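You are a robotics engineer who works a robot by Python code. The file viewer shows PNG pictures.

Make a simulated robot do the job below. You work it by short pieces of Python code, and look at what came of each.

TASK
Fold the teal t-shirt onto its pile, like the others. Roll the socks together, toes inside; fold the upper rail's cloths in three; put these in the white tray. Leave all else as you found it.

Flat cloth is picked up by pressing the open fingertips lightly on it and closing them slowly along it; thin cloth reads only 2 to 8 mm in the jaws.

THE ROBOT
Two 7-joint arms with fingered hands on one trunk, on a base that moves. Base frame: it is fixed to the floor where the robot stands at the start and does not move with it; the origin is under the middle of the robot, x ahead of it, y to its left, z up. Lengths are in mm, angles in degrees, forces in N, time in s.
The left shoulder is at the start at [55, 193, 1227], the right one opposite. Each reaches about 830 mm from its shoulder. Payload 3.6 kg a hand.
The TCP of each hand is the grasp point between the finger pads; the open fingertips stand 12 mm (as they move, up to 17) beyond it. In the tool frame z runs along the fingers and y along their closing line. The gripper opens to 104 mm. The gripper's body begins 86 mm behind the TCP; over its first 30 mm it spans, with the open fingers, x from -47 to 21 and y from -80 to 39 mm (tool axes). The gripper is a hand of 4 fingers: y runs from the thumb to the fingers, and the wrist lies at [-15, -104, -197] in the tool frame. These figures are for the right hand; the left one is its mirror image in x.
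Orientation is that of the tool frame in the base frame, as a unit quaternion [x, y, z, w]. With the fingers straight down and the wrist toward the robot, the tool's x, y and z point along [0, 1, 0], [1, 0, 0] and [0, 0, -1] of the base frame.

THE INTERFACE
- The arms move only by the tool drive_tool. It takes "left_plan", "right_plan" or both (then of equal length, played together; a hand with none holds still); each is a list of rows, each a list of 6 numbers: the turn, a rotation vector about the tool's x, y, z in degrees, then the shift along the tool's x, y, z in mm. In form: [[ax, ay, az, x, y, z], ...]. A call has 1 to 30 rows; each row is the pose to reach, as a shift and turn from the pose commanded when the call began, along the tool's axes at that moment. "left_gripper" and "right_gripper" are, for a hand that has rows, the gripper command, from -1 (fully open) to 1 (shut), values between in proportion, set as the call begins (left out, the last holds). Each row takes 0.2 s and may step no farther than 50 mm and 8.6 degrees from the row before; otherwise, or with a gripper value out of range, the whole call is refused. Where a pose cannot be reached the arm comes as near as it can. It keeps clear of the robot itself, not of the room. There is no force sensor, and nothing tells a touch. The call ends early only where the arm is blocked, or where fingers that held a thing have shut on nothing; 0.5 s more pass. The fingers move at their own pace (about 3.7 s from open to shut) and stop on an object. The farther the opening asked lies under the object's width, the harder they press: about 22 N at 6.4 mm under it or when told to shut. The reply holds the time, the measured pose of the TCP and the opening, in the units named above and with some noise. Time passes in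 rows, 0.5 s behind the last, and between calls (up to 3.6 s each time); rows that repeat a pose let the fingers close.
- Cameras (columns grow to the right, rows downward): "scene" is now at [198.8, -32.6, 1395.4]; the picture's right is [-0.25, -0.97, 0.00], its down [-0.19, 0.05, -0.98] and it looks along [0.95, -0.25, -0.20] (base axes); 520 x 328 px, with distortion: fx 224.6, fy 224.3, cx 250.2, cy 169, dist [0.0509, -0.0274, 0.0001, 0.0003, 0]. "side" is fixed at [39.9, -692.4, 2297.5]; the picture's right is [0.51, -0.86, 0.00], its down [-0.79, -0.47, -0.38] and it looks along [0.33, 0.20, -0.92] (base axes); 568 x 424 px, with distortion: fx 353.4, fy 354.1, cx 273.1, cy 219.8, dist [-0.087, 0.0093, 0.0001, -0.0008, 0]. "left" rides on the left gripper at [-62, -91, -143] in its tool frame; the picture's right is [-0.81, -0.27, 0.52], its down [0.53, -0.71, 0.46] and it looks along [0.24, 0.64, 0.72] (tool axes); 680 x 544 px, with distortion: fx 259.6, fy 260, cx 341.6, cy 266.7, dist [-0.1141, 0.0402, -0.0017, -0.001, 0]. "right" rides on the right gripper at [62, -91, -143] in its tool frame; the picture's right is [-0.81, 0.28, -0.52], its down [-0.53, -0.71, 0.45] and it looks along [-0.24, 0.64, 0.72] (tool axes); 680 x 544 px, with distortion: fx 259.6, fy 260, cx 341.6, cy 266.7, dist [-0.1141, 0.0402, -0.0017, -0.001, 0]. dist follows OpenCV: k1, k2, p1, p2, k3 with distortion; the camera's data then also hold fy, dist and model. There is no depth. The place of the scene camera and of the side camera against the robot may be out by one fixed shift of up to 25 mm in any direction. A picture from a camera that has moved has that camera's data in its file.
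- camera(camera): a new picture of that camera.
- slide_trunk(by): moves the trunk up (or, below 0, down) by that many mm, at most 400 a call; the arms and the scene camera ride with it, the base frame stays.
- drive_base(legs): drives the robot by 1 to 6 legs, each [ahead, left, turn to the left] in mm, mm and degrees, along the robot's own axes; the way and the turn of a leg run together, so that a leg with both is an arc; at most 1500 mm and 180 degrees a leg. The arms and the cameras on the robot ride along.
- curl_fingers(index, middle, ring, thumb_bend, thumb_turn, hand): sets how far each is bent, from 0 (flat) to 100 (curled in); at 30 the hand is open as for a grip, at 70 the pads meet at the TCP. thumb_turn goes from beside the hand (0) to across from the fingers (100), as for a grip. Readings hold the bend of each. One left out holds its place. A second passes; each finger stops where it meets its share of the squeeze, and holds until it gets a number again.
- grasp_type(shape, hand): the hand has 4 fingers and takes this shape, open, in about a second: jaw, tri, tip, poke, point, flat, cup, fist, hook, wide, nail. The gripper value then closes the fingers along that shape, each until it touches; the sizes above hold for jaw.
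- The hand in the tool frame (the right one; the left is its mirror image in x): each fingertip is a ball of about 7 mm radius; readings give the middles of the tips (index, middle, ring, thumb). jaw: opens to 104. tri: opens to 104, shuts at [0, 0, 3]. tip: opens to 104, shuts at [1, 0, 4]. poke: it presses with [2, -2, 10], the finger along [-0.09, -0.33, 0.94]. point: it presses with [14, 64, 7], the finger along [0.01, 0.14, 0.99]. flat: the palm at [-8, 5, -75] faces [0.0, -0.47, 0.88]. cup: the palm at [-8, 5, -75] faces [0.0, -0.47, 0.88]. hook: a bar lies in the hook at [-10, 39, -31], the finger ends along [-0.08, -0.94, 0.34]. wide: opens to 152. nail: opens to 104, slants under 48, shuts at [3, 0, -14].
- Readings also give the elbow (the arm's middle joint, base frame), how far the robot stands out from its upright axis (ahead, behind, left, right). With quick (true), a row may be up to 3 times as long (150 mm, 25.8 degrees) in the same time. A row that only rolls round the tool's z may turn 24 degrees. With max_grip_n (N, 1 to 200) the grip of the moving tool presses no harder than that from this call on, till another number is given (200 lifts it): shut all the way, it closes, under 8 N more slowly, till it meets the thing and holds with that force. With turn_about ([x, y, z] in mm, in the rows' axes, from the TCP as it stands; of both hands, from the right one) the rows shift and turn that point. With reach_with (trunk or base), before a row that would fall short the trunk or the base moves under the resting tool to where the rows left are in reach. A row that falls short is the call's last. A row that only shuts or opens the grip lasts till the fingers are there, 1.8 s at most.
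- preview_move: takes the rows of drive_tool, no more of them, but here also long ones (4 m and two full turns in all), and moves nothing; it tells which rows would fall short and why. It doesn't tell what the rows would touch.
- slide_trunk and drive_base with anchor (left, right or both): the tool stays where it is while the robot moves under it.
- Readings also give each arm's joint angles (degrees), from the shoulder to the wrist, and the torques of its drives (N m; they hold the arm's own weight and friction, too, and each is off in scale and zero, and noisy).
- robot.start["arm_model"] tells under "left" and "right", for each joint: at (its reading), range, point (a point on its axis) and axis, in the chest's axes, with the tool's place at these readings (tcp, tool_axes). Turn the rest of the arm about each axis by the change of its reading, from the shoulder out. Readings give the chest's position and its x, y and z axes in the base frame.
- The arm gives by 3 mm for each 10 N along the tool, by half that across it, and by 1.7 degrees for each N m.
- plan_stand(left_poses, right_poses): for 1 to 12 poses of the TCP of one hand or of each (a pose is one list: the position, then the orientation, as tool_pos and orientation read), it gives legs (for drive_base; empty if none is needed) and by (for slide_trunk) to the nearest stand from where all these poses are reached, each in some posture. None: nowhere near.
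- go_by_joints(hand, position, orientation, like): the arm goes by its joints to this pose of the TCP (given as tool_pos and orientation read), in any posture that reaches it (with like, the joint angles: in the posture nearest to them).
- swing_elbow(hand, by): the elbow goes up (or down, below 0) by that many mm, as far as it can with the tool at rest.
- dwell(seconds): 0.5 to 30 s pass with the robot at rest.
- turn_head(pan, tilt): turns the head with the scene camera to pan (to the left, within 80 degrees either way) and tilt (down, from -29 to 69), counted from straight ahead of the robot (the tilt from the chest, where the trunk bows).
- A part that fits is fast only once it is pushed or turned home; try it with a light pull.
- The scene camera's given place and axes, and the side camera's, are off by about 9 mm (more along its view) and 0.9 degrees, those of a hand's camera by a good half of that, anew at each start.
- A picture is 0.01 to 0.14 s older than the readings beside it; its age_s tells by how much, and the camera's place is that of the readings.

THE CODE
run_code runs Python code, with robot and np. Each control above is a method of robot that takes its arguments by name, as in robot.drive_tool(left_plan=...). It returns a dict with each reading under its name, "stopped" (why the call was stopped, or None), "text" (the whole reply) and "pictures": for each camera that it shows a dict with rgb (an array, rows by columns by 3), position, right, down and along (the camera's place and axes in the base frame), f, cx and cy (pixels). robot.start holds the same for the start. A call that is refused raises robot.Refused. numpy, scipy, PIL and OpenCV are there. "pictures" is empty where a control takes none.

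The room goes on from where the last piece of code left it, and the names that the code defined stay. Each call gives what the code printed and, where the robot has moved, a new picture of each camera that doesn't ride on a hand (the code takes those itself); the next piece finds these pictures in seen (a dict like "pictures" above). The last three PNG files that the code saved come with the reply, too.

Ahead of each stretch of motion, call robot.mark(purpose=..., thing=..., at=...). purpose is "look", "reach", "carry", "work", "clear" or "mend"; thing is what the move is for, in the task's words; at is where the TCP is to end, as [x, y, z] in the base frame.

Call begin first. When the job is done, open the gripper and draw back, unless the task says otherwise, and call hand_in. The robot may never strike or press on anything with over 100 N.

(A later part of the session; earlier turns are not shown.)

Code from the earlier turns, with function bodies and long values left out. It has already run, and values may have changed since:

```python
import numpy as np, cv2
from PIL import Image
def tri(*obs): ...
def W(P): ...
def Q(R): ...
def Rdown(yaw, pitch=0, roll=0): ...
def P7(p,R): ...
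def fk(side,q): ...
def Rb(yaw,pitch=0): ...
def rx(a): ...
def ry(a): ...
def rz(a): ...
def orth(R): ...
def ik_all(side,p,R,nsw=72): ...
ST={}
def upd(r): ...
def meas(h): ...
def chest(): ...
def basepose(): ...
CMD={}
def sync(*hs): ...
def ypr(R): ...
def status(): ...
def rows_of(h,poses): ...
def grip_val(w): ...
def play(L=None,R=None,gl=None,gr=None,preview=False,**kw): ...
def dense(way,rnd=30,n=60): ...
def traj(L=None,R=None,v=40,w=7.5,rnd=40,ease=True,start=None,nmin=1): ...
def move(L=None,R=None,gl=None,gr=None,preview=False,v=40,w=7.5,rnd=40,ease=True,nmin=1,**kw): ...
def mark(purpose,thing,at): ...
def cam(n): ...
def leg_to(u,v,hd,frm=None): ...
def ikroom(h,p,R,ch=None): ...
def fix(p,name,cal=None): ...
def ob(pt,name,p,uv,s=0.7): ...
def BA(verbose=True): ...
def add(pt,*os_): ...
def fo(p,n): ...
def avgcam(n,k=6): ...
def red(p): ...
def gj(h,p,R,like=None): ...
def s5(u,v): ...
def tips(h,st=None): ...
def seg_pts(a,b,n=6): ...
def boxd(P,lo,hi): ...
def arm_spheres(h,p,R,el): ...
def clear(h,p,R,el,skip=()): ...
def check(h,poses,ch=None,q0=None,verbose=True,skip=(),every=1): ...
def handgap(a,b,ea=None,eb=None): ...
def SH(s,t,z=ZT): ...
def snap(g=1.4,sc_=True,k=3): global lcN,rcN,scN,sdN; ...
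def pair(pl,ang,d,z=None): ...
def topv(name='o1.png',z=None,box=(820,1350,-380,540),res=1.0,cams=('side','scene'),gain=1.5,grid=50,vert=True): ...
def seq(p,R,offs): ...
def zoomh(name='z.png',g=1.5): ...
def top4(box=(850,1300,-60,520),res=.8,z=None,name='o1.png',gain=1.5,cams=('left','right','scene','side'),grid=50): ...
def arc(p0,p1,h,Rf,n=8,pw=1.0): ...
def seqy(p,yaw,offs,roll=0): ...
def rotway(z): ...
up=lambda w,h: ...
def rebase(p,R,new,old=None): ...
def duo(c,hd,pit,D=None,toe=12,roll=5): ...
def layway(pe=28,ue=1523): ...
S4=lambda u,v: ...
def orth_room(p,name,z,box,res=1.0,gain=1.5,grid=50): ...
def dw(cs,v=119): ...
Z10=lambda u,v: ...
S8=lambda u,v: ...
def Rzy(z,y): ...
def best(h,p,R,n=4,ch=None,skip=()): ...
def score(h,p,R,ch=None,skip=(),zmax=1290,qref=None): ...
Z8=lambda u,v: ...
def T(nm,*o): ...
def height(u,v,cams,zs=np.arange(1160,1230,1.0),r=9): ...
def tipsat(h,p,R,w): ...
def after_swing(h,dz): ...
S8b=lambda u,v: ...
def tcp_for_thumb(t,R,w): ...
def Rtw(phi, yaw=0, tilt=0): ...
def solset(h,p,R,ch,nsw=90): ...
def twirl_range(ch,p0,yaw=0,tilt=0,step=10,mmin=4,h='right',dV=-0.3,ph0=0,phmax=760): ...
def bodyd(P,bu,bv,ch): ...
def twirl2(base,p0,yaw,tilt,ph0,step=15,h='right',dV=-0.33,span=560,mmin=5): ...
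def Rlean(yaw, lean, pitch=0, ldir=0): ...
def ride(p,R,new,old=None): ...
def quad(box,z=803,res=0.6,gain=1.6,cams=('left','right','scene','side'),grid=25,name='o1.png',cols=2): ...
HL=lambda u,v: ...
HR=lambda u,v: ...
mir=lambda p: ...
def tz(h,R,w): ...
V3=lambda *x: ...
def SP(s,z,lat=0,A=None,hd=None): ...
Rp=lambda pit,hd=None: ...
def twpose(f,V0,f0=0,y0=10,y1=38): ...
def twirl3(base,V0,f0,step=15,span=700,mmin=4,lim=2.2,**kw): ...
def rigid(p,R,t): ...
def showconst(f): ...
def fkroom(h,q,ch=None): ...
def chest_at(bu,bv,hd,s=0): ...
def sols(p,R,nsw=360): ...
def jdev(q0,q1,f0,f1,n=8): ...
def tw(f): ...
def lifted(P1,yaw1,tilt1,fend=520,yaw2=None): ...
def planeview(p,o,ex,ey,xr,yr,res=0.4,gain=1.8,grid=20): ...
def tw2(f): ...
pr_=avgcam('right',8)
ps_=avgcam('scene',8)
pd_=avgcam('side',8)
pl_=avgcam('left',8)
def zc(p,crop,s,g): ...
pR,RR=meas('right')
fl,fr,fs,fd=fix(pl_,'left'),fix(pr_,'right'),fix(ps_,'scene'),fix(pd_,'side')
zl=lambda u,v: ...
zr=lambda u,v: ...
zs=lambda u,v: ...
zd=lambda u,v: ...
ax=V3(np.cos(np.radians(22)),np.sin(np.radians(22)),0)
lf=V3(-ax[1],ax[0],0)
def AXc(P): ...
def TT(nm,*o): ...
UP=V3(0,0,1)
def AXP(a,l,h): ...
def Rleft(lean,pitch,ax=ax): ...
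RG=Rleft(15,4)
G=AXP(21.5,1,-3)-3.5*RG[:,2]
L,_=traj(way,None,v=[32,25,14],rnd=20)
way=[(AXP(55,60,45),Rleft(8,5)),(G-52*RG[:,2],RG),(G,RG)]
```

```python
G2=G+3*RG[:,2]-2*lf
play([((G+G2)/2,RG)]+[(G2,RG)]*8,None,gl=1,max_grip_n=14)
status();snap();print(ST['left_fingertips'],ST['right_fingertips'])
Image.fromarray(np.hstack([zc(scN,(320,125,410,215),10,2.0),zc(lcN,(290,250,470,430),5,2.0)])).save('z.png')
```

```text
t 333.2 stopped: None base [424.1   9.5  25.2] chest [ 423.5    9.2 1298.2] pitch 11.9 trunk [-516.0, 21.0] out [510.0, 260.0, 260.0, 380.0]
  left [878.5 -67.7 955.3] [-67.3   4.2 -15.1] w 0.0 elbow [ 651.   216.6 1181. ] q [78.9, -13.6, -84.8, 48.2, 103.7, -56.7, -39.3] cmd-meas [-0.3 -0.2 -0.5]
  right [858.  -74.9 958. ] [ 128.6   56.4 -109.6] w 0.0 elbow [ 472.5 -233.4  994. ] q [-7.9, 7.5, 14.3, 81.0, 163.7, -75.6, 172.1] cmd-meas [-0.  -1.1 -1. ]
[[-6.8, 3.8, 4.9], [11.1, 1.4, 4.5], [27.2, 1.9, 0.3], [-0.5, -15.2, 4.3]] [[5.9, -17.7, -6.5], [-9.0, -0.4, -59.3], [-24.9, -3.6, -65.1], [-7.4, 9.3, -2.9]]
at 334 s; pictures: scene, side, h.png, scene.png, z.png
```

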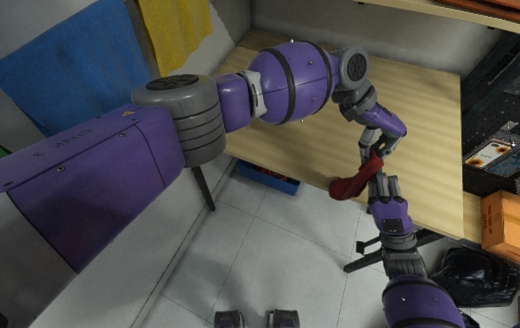

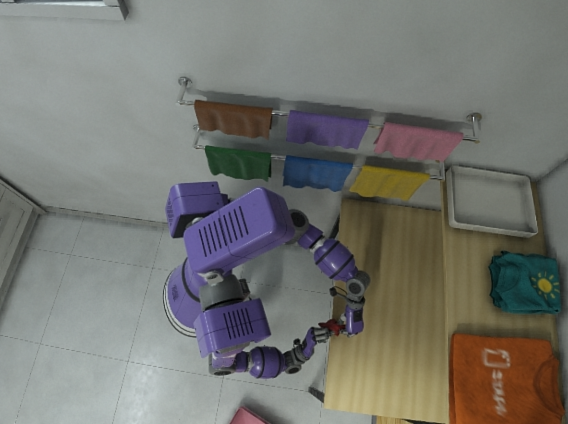

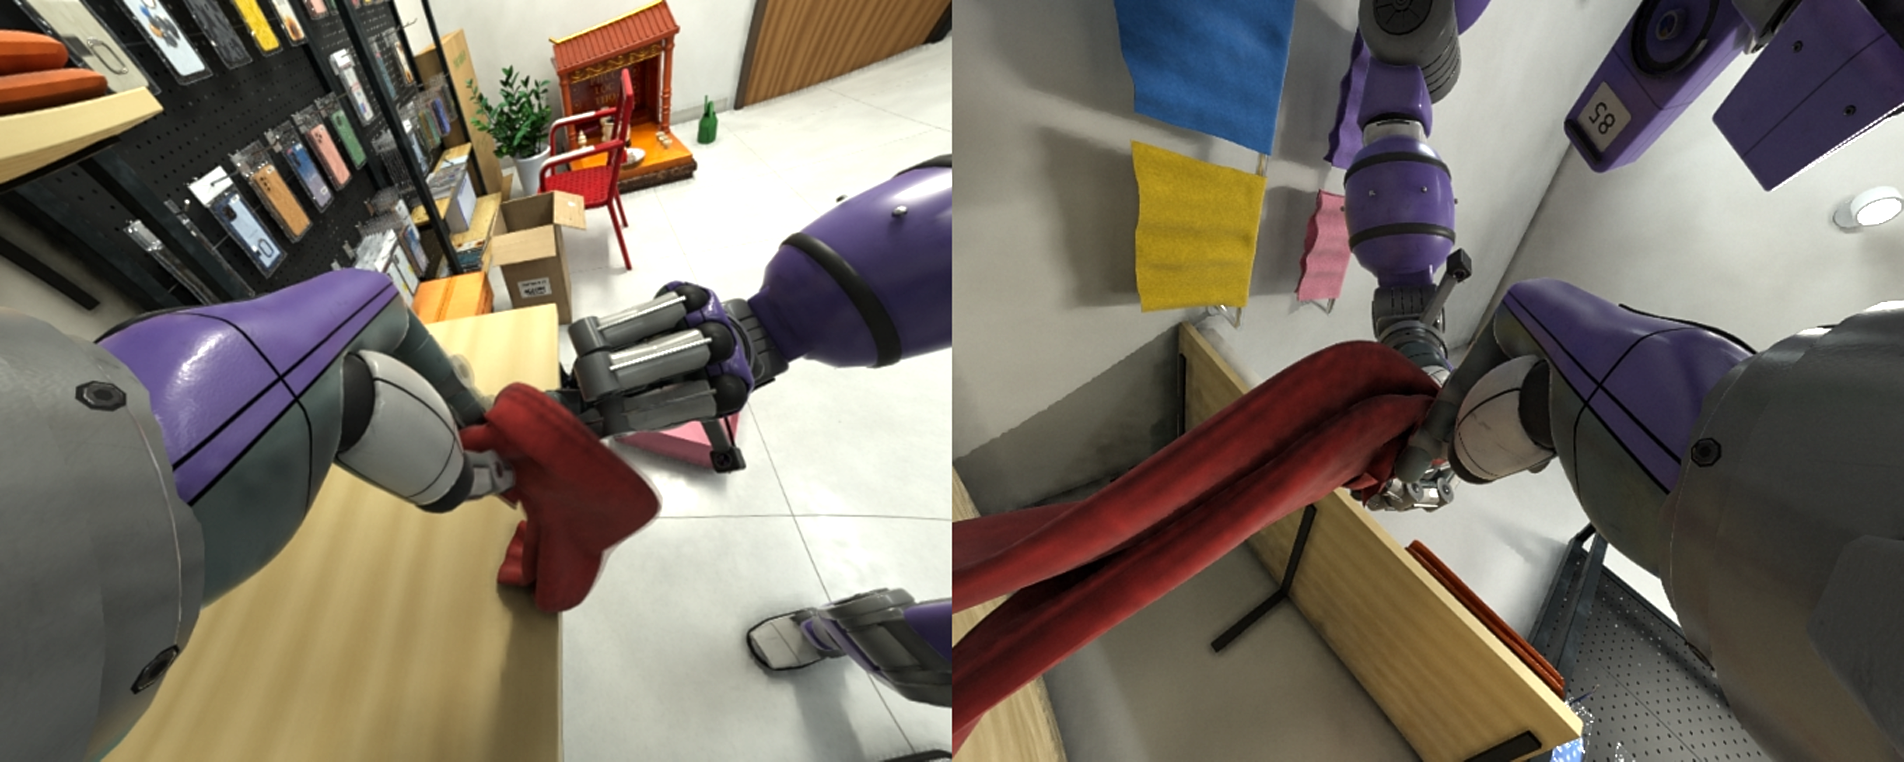

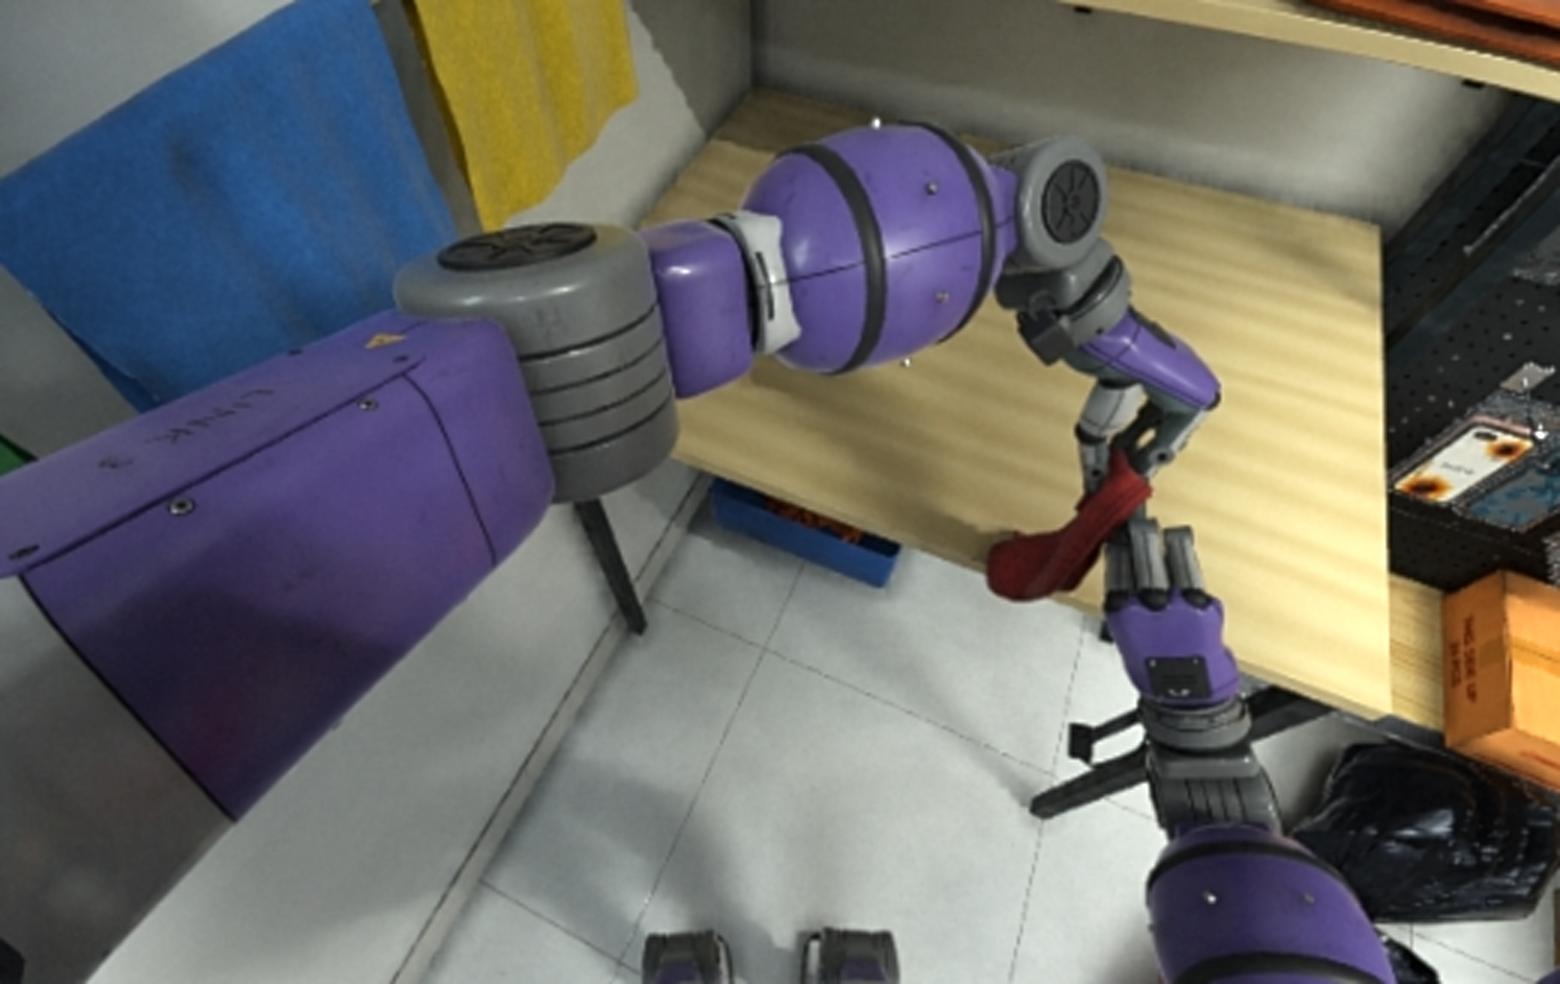

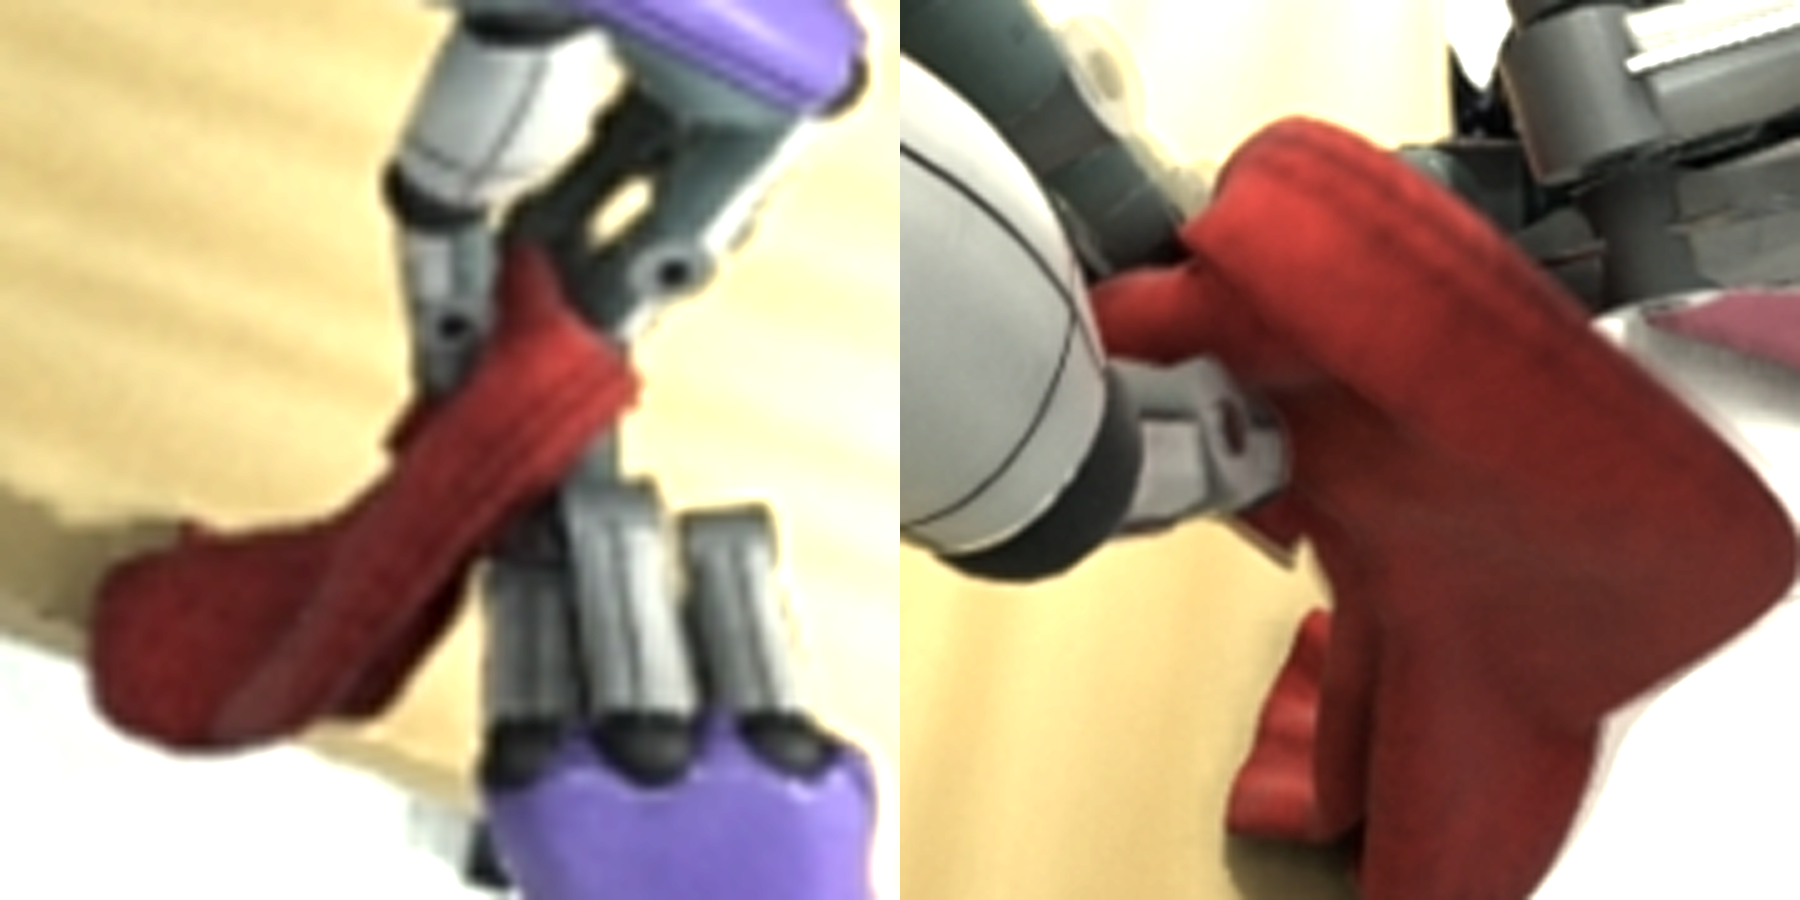

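```python
mark('clear','socks',pR-80*ax)
p_,R_=CMD['right']
way=[(p_-28*R_[:,2]-3*lf,Rtw(503,22,-10)),(p_-85*ax-22*lf+[0,0,-5],Rtw(480,24,-5))]
move(None,way,v=[12,30],rnd=10)
status();snap()
Image.fromarray(np.hstack([zc(scN,(320,125,410,215),10,2.0),zc(lcN,(310,250,510,450),4.5,2.0)])).save('z.png')
```

```text
t 336.3 stopped: None base [424.1   9.5  25.2] chest [ 423.5    9.2 1298.2] pitch 11.9 trunk [-516.0, 21.0] out [510.0, 260.0, 260.0, 440.0]
  left [878.4 -67.6 955.1] [-67.3   4.2 -15.1] w 0.0 elbow [ 651.   216.6 1181. ] q [78.9, -13.6, -84.8, 48.2, 103.7, -56.7, -39.3] cmd-meas [-0.2 -0.2 -0.3]
  right [ 787.3 -127.7  953.5] [116.7  29.8 -95.4] w 0.0 elbow [ 400.5 -301.9 1045. ] q [-27.8, 12.8, 21.5, 97.9, 152.4, -70.1, 163.1] cmd-meas [ 0.1 -0.5 -1.5]
at 337 s; pictures: scene, side, h.png, scene.png, z.png
```

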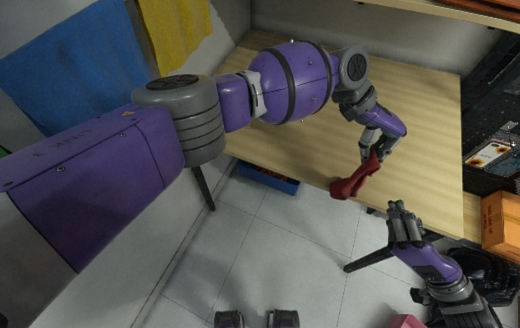

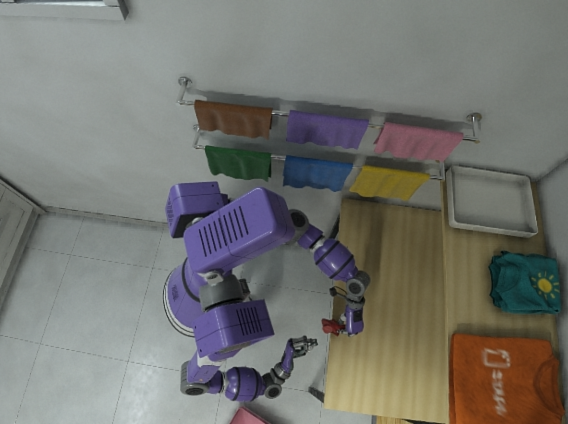

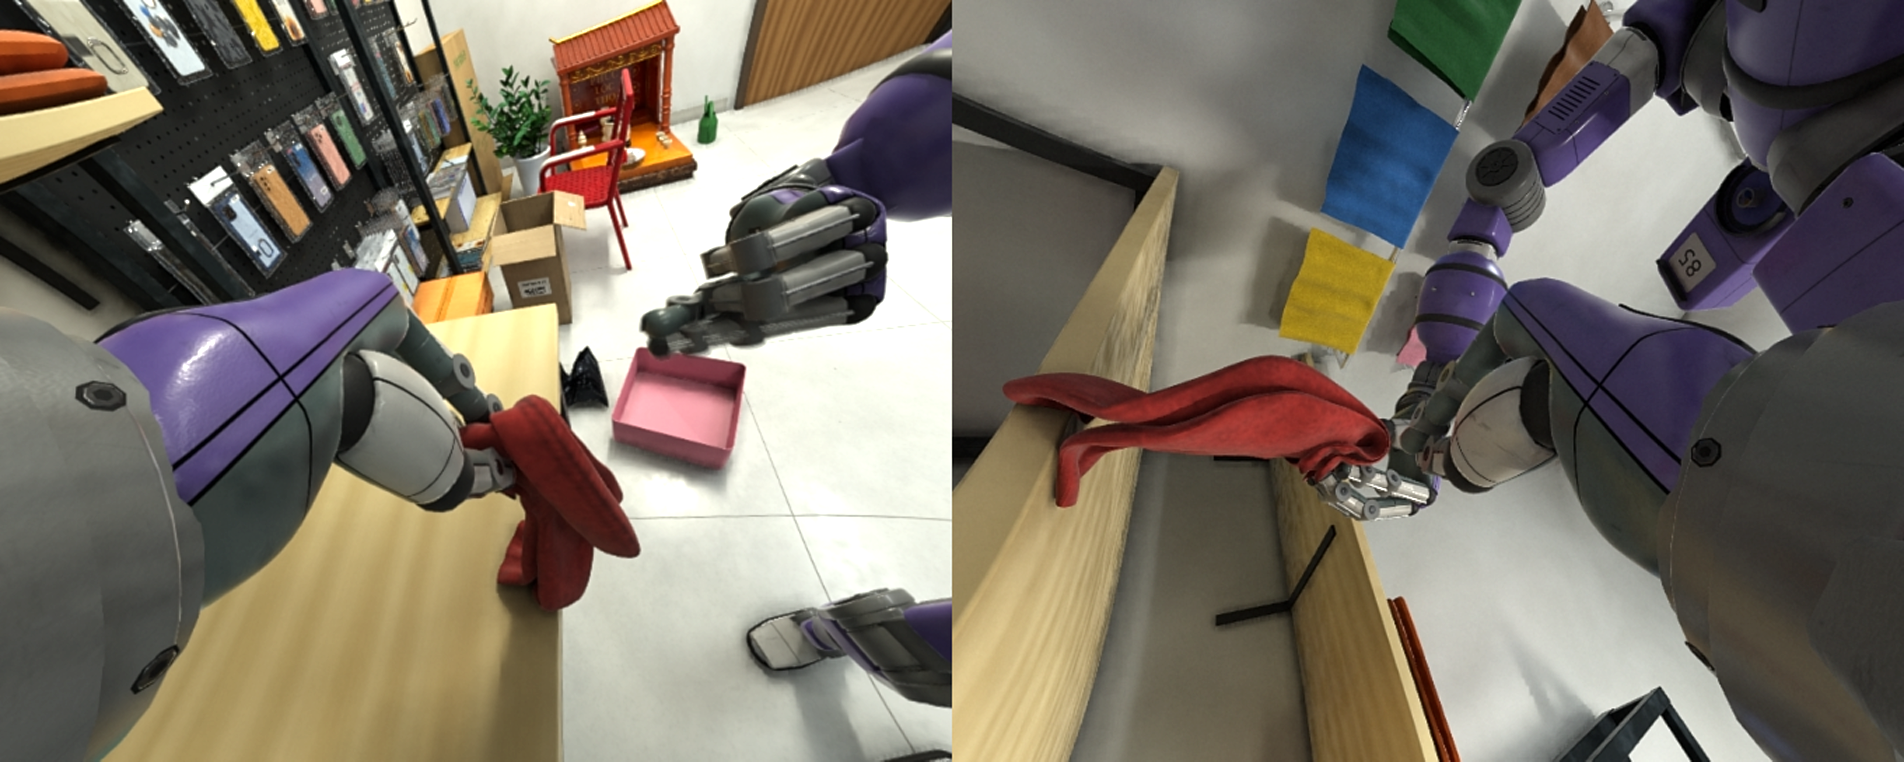

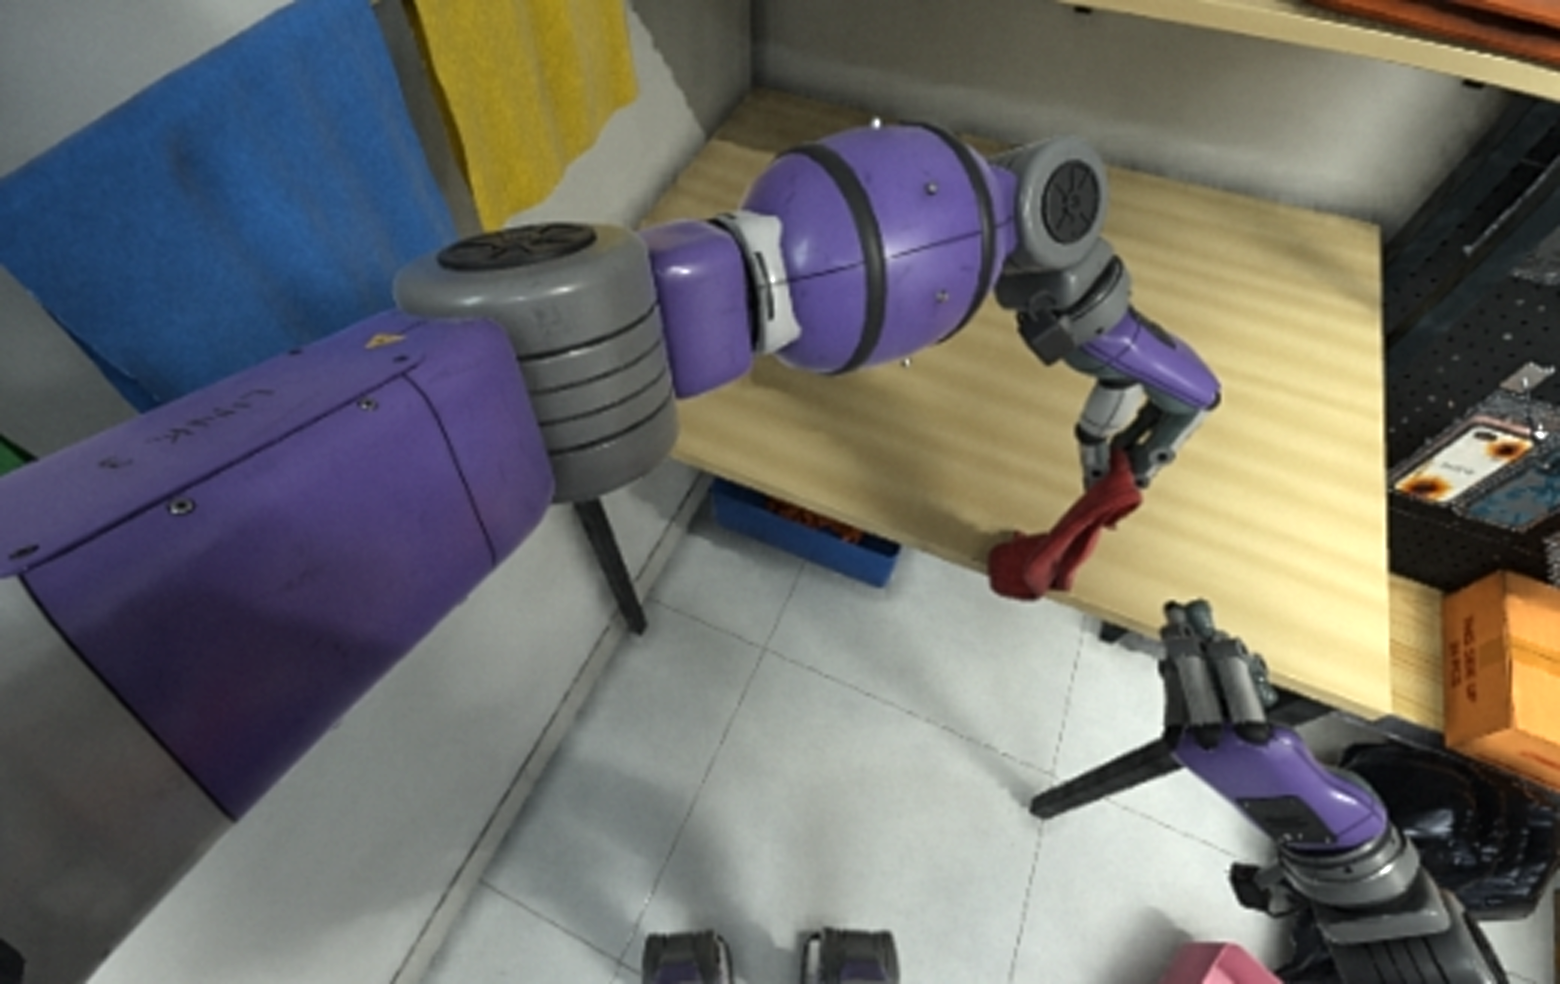

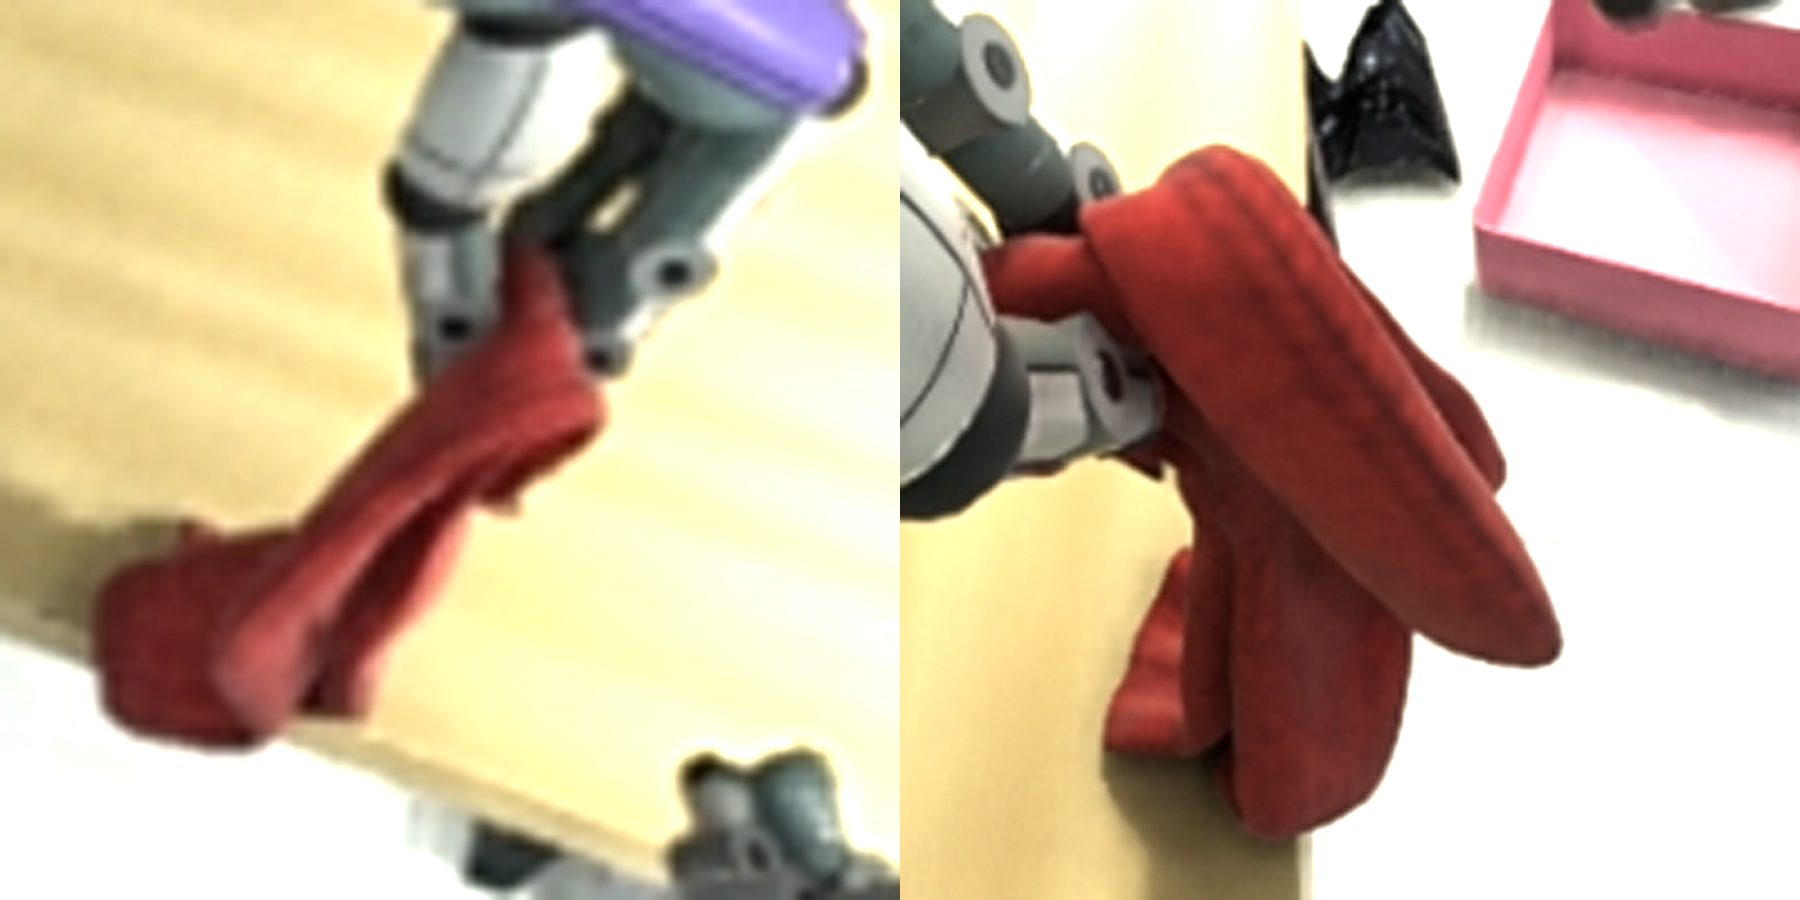

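```python
pr_=avgcam('right',6);pl_=avgcam('left',6);ps_=avgcam('scene',6);pd_=avgcam('side',6)
fl,fr,fs,fd=fix(pl_,'left'),fix(pr_,'right'),fix(ps_,'scene'),fix(pd_,'side')
pL=meas('left')[0]
Image.fromarray(np.hstack([planeview(fr,pL-15*ax,-lf,[0,0,1],(-80,80),(-175,50),res=0.25,gain=2.2),planeview(fd,pL+[0,0,-40],[0,-1,0],[1,0,0],(-80,80),(-110,115),res=0.25)])).save('z.png')
import itertools
def lefteval(base,Hc,leg):
    ch=chest_at(*base);f=np.radians(leg-55);fv=V3(np.cos(f),np.sin(f),0);far=V3(-fv[1],fv[0],0)
    out=[]
    for P,R in((Hc+140*V3(np.cos(np.radians(leg)),np.sin(np.radians(leg)),0)+[0,0,215],Rdown(leg-15,5)),(Hc-40*fv+15*far+[0,0,58],Rdown(leg-45,5)),(Hc+15*far+[0,0,28],Rdown(leg-50,-10))):
        s,d=ikroom('left',P,R,ch); s=s[(s[:,1]>-15)&(s[:,8]<380)] if len(s) else s
        out.append((round(d),round(s[:,10].max()) if len(s) else -1))
    return out
for base in[(500,9,25,60),(520,9,25,60),(500,-20,15,60),(500,9,15,60),(480,-20,10,60),(520,-30,10,60),(460,-20,10,60),(480,-40,5,60),(520,-60,10,60)]:
  for Vh,leg in((60,-55),(60,-70),(10,-55)):
    rr=twirl3(base,Vh+20,0,y0=leg+90,y1=leg+90); rr=sorted(rr,key=lambda x:(-x[0],x[2]))
    print(base,Vh,leg,lefteval(base,V3(860,Vh,800),leg),(rr[0][0],rr[0][1][0][[4,5,6]].round().tolist()) if rr else None)
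```

```text
(500, 9, 25, 60) 60 -55 [(502, 21), (547, 32), (539, 24)] None
(500, 9, 25, 60) 60 -70 [(505, 19), (580, 21), (553, 20)] None
(500, 9, 25, 60) 10 -55 [(517, 14), (548, 27), (548, 17)] (225, [-46.0, -34.0, -107.0])
(520, 9, 25, 60) 60 -55 [(483, 24), (530, 36), (522, 28)] None
(520, 9, 25, 60) 60 -70 [(486, 22), (562, 26), (536, 24)] None
(520, 9, 25, 60) 10 -55 [(498, 16), (530, 30), (531, 21)] None
(500, -20, 15, 60) 60 -55 [(466, 38), (520, 49), (508, 40)] None
(500, -20, 15, 60) 60 -70 [(468, 36), (551, 40), (521, 37)] None
(500, -20, 15, 60) 10 -55 [(479, 30), (518, 43), (516, 34)] (180, [-27.0, -75.0, -50.0])
(500, 9, 15, 60) 60 -55 [(473, 34), (518, 46), (512, 37)] None
(500, 9, 15, 60) 60 -70 [(477, 31), (551, 37), (526, 33)] None
(500, 9, 15, 60) 10 -55 [(490, 25), (520, 40), (523, 29)] (225, [-41.0, -35.0, -108.0])
(480, -20, 10, 60) 60 -55 [(469, 42), (522, 52), (511, 44)] (195, [-34.0, -45.0, -104.0])
(480, -20, 10, 60) 60 -70 [(472, 40), (553, 43), (525, 40)] None
(480, -20, 10, 60) 10 -55 [(483, 34), (521, 47), (519, 37)] (225, [-21.0, -27.0, -146.0])
(520, -30, 10, 60) 60 -55 [(429, 43), (488, 58), (476, 50)] None
(520, -30, 10, 60) 60 -70 [(431, 44), (518, 50), (489, 47)] None
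(520, -30, 10, 60) 10 -55 [(443, 40), (486, 54), (484, 44)] None
(460, -20, 10, 60) 60 -55 [(488, 40), (540, 49), (529, 41)] (150, [-30.0, -39.0, -116.0])
(460, -20, 10, 60) 60 -70 [(491, 38), (571, 39), (542, 37)] (165, [-3.0, -78.0, -43.0])
(460, -20, 10, 60) 10 -55 [(502, 32), (539, 44), (536, 34)] (240, [-34.0, -45.0, -90.0])
(480, -40, 5, 60) 60 -55 [(449, 49), (509, 57), (495, 53)] (150, [-31.0, -42.0, -113.0])
(480, -40, 5, 60) 60 -70 [(451, 50), (539, 49), (508, 50)] None
(480, -40, 5, 60) 10 -55 [(461, 44), (506, 56), (501, 46)] (165, [-25.0, -31.0, -135.0])
(520, -60, 10, 60) 60 -55 [(423, 42), (492, 57), (474, 54)] None
(520, -60, 10, 60) 60 -70 [(425, 42), (521, 49), (486, 51)] None
(520, -60, 10, 60) 10 -55 [(434, 45), (487, 57), (479, 48)] None
at 337 s; pictures: z.png
```

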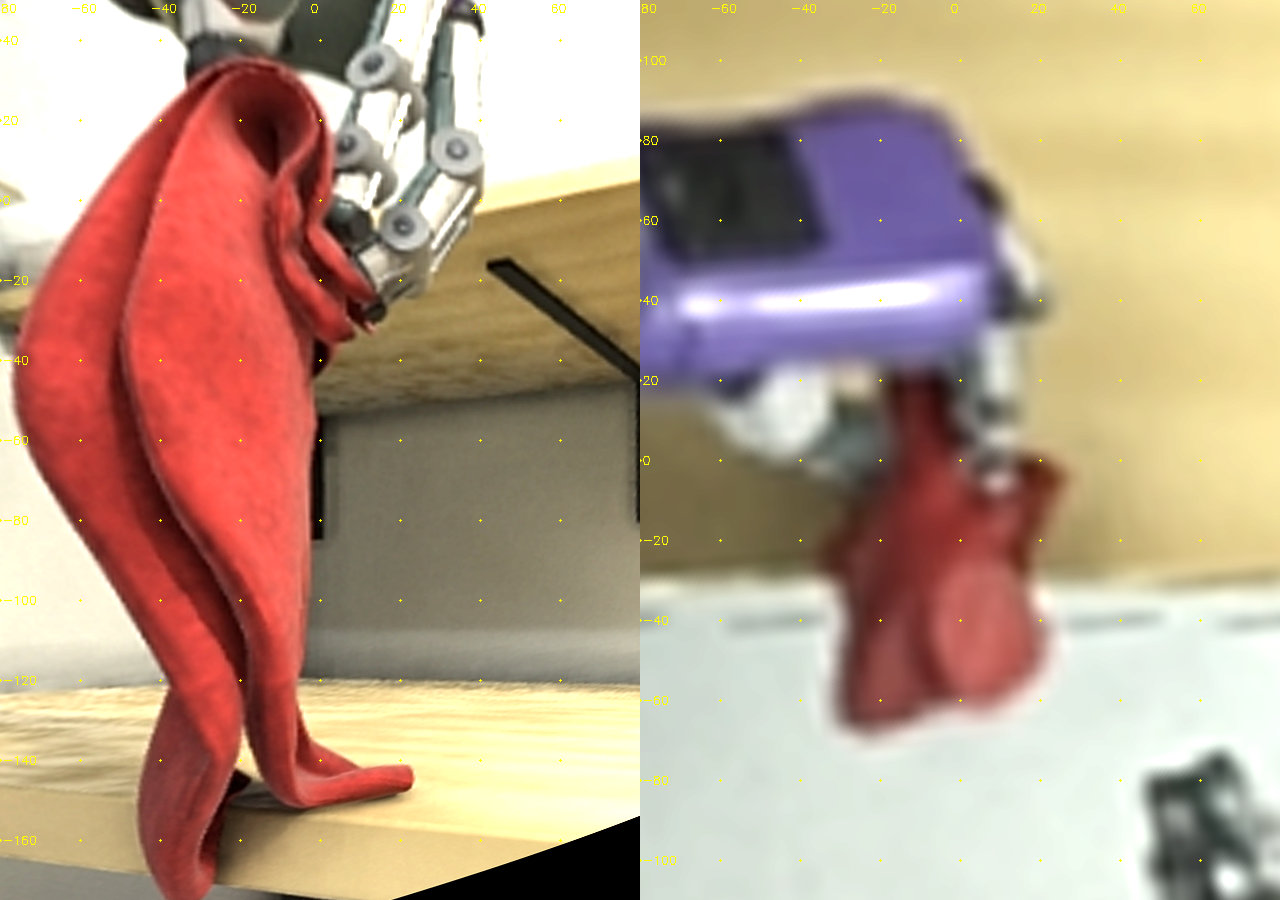

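```python
def tw3(f,Vp=80,yaw=25,f0=180):
    g=f-f0
    V=Vp+np.interp(g,[0,90,180,270,330],[0,-22,-48,-72,-85]);z=np.interp(g,[0,30,90,180,330],[806,820,834,828,832])
    return V3(848,V,z),Rtw(f,yaw)
def twsearch(base,path,lim=2.4,mmin=4,step=15):
    ch=chest_at(*base);c,Rc=ch;prev=None;best=None
    for i,(p,R) in enumerate(path):
        s,d=ik_all('right',Rc.T@(p-c),Rc.T@R,nsw=90)
        if len(s):
            s[:,7:10]=s[:,7:10]@Rc.T+c; s=s[s[:,10]>mmin]
            s=s[(s[:,1]>0)]
        if not len(s): break
        if prev is None: cur=[(q,q) for q in s]
        else:
            Q_=np.array([x[0] for x in prev]);cur=[]
            for q in s:
                dd=np.abs(Q_[:,:7]-q[:7]).max(1);j=dd.argmin()
                if dd[j]<lim*step: cur.append((q,prev[j][1]))
        if not cur: break
        prev=cur;best=(i,cur[0][1].round(),cur[0][0].round())
    return best
for tr in(0,25):
  for Vp in(90,50,10):
    for yaw in(10,25):
        b=twsearch((424,9.5,25.2,tr),[tw3(f,Vp,yaw) for f in np.arange(180,526,15)])
        print(tr,Vp,yaw,None if b is None else (180+15*b[0],b[1].tolist(),b[2].tolist()))
ch0=chest_at(424,9.5,25.2,0)
for Vh in(95,55,15):
    H=V3(866,Vh,800);lg=np.radians(-65);tt=V3(np.cos(lg),np.sin(lg),0);mm=V3(tt[1],-tt[0],0)
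    for P,R in((H+120*tt+[0,0,215],Rleft(15,4)),(H-15*tt-22*mm+[0,0,52],Rdown(-78,-5)),(H+24*tt-14*mm+[0,0,28],Rdown(-88,-35))):
        s,d=ikroom('left',P,R,ch0);j=s[:,10].argmax() if len(s) else None
        print(Vh,P.round(),round(d),s[j].round() if len(s) else None)
```

```text
0 90 10 (480, [26.0, 8.0, -55.0, 52.0, 56.0, 98.0, -42.0, 596.0, -144.0, 916.0, 17.0], [-8.0, 2.0, 3.0, 95.0, 157.0, -48.0, 140.0, 442.0, -211.0, 944.0, 7.0])
0 90 25 (495, [33.0, 19.0, -74.0, 57.0, 66.0, 99.0, -36.0, 645.0, -183.0, 929.0, 16.0], [-3.0, 9.0, 3.0, 85.0, 158.0, -63.0, 160.0, 483.0, -232.0, 936.0, 6.0])
0 50 10 (480, [23.0, 14.0, -54.0, 58.0, 57.0, 98.0, -41.0, 594.0, -180.0, 919.0, 17.0], [-10.0, 5.0, 6.0, 95.0, 158.0, -51.0, 143.0, 440.0, -232.0, 951.0, 6.0])
0 50 25 (495, [31.0, 25.0, -74.0, 61.0, 66.0, 100.0, -35.0, 646.0, -214.0, 936.0, 15.0], [-5.0, 10.0, 9.0, 84.0, 156.0, -67.0, 164.0, 477.0, -241.0, 941.0, 8.0])
0 10 10 (405, [20.0, 19.0, -54.0, 62.0, 58.0, 99.0, -39.0, 592.0, -213.0, 924.0, 16.0], [49.0, 67.0, -101.0, 124.0, 123.0, 61.0, 166.0, 730.0, -365.0, 1092.0, 6.0])
0 10 25 (495, [28.0, 30.0, -74.0, 63.0, 66.0, 102.0, -33.0, 645.0, -242.0, 944.0, 13.0], [-6.0, 13.0, 12.0, 82.0, 159.0, -71.0, 166.0, 479.0, -260.0, 948.0, 5.0])
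25 90 10 (180, [34.0, 2.0, -82.0, 29.0, -96.0, -111.0, 146.0, 618.0, -92.0, 956.0, 4.0], [34.0, 2.0, -82.0, 29.0, -96.0, -111.0, 146.0, 618.0, -92.0, 956.0, 4.0])
25 90 25 (495, [35.0, 11.0, -87.0, 38.0, 78.0, 106.0, -28.0, 641.0, -138.0, 958.0, 9.0], [-1.0, 9.0, 2.0, 75.0, 159.0, -67.0, 157.0, 496.0, -224.0, 955.0, 5.0])
25 50 10 (480, [24.0, 7.0, -55.0, 40.0, 59.0, 103.0, -33.0, 593.0, -141.0, 946.0, 12.0], [-9.0, 5.0, 6.0, 85.0, 159.0, -54.0, 141.0, 450.0, -227.0, 966.0, 5.0])
25 50 25 (495, [31.0, 17.0, -79.0, 44.0, 71.0, 104.0, -27.0, 636.0, -177.0, 957.0, 11.0], [-3.0, 10.0, 7.0, 74.0, 157.0, -71.0, 162.0, 491.0, -235.0, 958.0, 7.0])
25 10 10 (495, [21.0, 13.0, -55.0, 46.0, 60.0, 102.0, -32.0, 590.0, -178.0, 947.0, 13.0], [-7.0, 1.0, 16.0, 78.0, 157.0, -68.0, 157.0, 452.0, -204.0, 960.0, 7.0])
25 10 25 (495, [29.0, 23.0, -79.0, 48.0, 72.0, 106.0, -25.0, 637.0, -207.0, 962.0, 9.0], [-5.0, 13.0, 10.0, 72.0, 159.0, -75.0, 164.0, 493.0, -254.0, 964.0, 5.0])
95 [ 917.  -14. 1015.] 547 [ 109.   -5.  -91.   61.  121.  -58.  -32.  695.  286. 1207.   18.]
95 [880. 118. 852.] 513 [  93.   12.  -92.   75.   96.  -55.  -48.  642.  364. 1120.   35.]
95 [889.  79. 828.] 564 [  88.  -14.  -90.   52.   69.  -79.  -45.  681.  227. 1107.    9.]
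55 [ 917.  -54. 1015.] 555 [ 109.  -11.  -92.   57.  120.  -57.  -30.  701.  255. 1208.   12.]
55 [880.  78. 852.] 514 [  91.    7.  -90.   74.   91.  -56.  -43.  651.  340. 1110.   30.]
55 [889.  39. 828.] 576 [  88.  -22.  -91.   45.   69.  -78.  -45.  682.  187. 1111.    1.]
15 [ 917.  -94. 1015.] 566 [ 109.  -18.  -92.   52.  120.  -56.  -29.  705.  219. 1208.    5.]
15 [880.  38. 852.] 519 [  88.    2.  -88.   72.   86.  -57.  -39.  659.  312. 1100.   25.]
15 [889.  -1. 828.] 591 None
at 337 s; pictures: none, as the robot has not moved
```

```python
mark('mend','socks',V3(917,-25,1015))
upd(robot.grasp_type(shape='tri',hand='right'));print(ST['right_fingertips'])
upd(robot.slide_trunk(by=-60,anchor='both'));sync();status()
H=V3(866,82,800);lg=np.radians(-65);tt=V3(np.cos(lg),np.sin(lg),0);mm=V3(tt[1],-tt[0],0)
Lw=[(CMD['left'][0]+[6,4,45],RG),(H+120*tt+[0,0,215],Rleft(18,4))]
pr0=CMD['right'][0];PW=V3(760,-70,880)
Rw=[(pr0+(PW-pr0)*t,Rtw(480-300*t,24+t,-5+5*t)) for t in np.linspace(0,1,21)[1:]]
play(None,Rw,preview=True)
L,_=traj(Lw,None,v=20,rnd=25);check('left',L,every=2);play(L,None,preview=True)
```

```text
[[10.4, 56.1, 3.4], [-9.1, 51.6, 4.0], [-24.6, -6.9, -55.2], [-0.7, -58.9, 1.7]]
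t 339.7 stopped: None base [424.1   9.5  25.2] chest [ 455.4   24.1 1234.4] pitch 22.5 trunk [-456.0, 81.0] out [520.0, 260.0, 260.0, 440.0]
  left [878.5 -67.  956.2] [-67.2   4.3 -14.9] w 0.0 elbow [ 685.6  268.2 1142. ] q [95.9, -7.5, -84.9, 68.1, 100.4, -56.1, -21.8] cmd-meas [0. 0. 0.]
  right [ 787.5 -127.3  954.1] [116.9  29.9 -95.8] w 97.0 elbow [ 388.9 -309.  1019. ] q [-29.2, 12.6, 26.4, 114.2, 156.4, -65.5, 166.4] cmd-meas [0. 0. 0.]
right hand would fall short: row 6, 7, 8, 9, 10, 11, 12, 13, 14, 15, 16, 17, 18, 19, 20 (row 6: joint 4 at its end (1 is at the shoulder); short by 2.0 mm and 4.0 degrees; another posture of the arm reaches the last pose; with reach_with the robot looks for a place from which the rows are in reach)
right fingertips at the last pose, as now bent (base frame): [[237.0, -724.0, 936.0], [225.0, -738.0, 937.0], [171.0, -710.0, 872.0], [229.0, -729.0, 819.0]]
l 0 [880. -66. 965.] [-67.   4. -15.] d 529 q [ 97.  -7. -84.  68. 101. -57. -21.] el [ 686.  269. 1146.] m 16 clr 119 low 5
l 2 [889. -58. 999.] [-67.   4. -15.] d 532 q [100.  -7. -82.  67. 103. -60. -21.] el [ 691.  271. 1166.] m 16 clr 117 low 5
l 4 [ 911.  -33. 1013.] [-67.   4. -17.] d 553 q [103.  -8. -82.  58. 111. -64. -28.] el [ 694.  267. 1180.] m 15 clr 121 low 5
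every row is in reach
left fingertips at the last pose, as now bent (base frame): [[318.0, -853.0, 1012.0], [335.0, -865.0, 1006.0], [347.0, -875.0, 1005.0], [336.0, -846.0, 1009.0]]
at 340 s; pictures: scene, side
```

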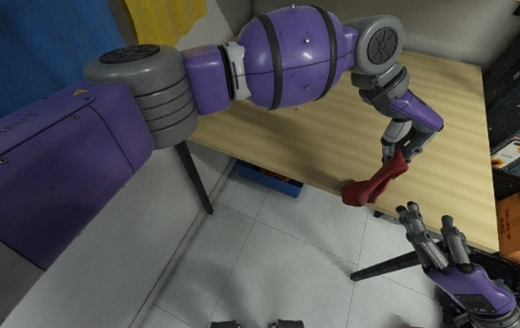

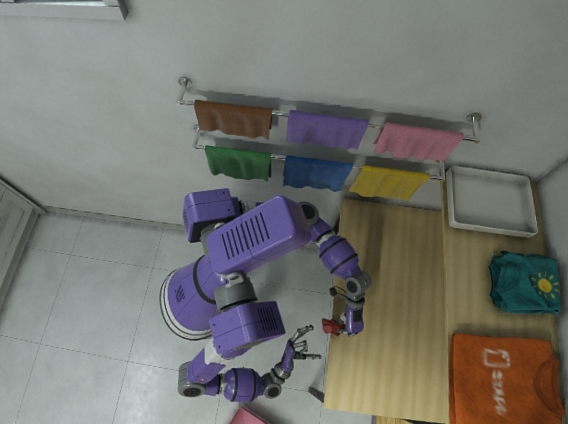

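```python
PW=V3(765,-10,808)
def unw(t):
    k=np.clip(t/0.28,0,1);k=k*k*(3-2*k)
    return V3(pr0[0]+(PW[0]-pr0[0])*k,pr0[1]+(PW[1]-pr0[1])*np.clip(t/0.6,0,1),pr0[2]+(PW[2]-pr0[2])*k),Rtw(480-300*t,24+t,-5+5*t)
_,R=traj(None,[unw(t) for t in np.linspace(0,1,21)[1:]],w=8.3,rnd=0);print(len(R))
idx=np.linspace(0,len(R)-1,30).round().astype(int)
t=robot.preview_move(right_plan=rows_of('right',[R[i] for i in idx]))['text'].split('\n')[0];print(t)
L,_=traj(Lw,None,v=14,rnd=25);L=L+[L[-1]]*(len(R)-len(L))
print(min(handgap(a,b) for a,b in zip(L,R)))
if 'every' in t:
    play(L,R,gr=grip_val(58));status();snap()
```

```text
38
right hand would fall short: row 13, 14, 15, 16, 17, 18 (row 13: the arm would meet the robot's body; short by 7.0 mm and 11.0 degrees; another posture of the arm reaches the last pose; with reach_with the robot looks for a place from which the rows are in reach)
86.671575706031
at 343 s; pictures: scene, side
```

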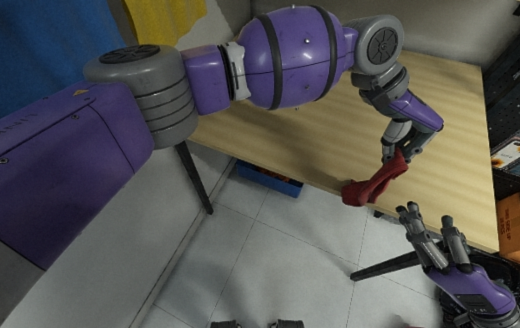

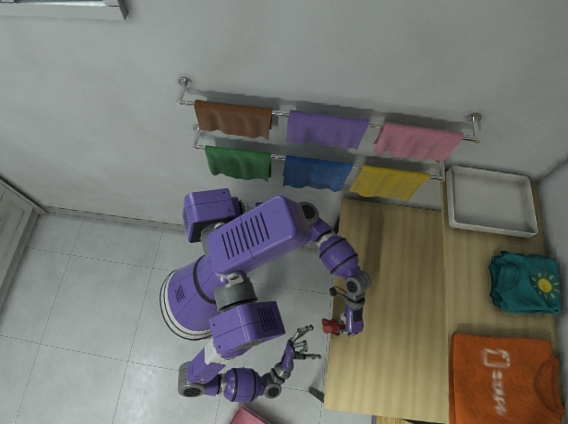

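```python
def unw(t,U1=795,Vm=-120):
    k=np.clip(t/0.28,0,1);k=k*k*(3-2*k)
    return V3(np.interp(t,[0,.3,.8,1],[pr0[0],U1,U1,775]),np.interp(t,[0,.7,1],[pr0[1],Vm,-40]),pr0[2]+(812-pr0[2])*k),Rtw(480-300*t,24+t,-5+5*t)
def pv(h,poses): 
    t=robot.preview_move(**{h+'_plan':rows_of(h,poses)})['text'].split('\n')[0]
    return 'ok' if 'every' in t else t[t.find('row'):][:150]
U_=[unw(t) for t in np.linspace(0,1,14)[1:]]
print(pv('right',U_))
for Vp in(85,55,25):
  for yaw in(15,25,35):
    print(Vp,yaw,pv('right',U_+[tw3(f,Vp,yaw) for f in np.arange(180,501,20)]))
```

```text
row 6, 7, 8 (row 6: the arm would meet the robot's body; short by 1.0 mm and 15.0 degrees; another posture of the arm reaches the last pose; with reac
85 15 row 6, 7, 8 (row 6: the arm would meet the robot's body; short by 1.0 mm and 15.0 degrees; another posture of the arm reaches the last pose; with reac
85 25 row 6, 7, 8 (row 6: the arm would meet the robot's body; short by 1.0 mm and 15.0 degrees; another posture of the arm reaches the last pose; with reac
85 35 row 6, 7, 8 (row 6: the arm would meet the robot's body; short by 1.0 mm and 15.0 degrees; another posture of the arm reaches the last pose; with reac
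55 15 row 6, 7, 8 (row 6: the arm would meet the robot's body; short by 1.0 mm and 15.0 degrees; another posture of the arm reaches the last pose; with reac
55 25 row 6, 7, 8 (row 6: the arm would meet the robot's body; short by 1.0 mm and 15.0 degrees; another posture of the arm reaches the last pose; with reac
55 35 row 6, 7, 8 (row 6: the arm would meet the robot's body; short by 1.0 mm and 15.0 degrees; another posture of the arm reaches the last pose; with reac
25 15 row 6, 7, 8 (row 6: the arm would meet the robot's body; short by 1.0 mm and 15.0 degrees; another posture of the arm reaches the last pose; with reac
25 25 row 6, 7, 8 (row 6: the arm would meet the robot's body; short by 1.0 mm and 15.0 degrees; another posture of the arm reaches the last pose; with reac
25 35 row 6, 7, 8 (row 6: the arm would meet the robot's body; short by 1.0 mm and 15.0 degrees; another posture of the arm reaches the last pose; with reac
at 348 s; pictures: scene, side
```

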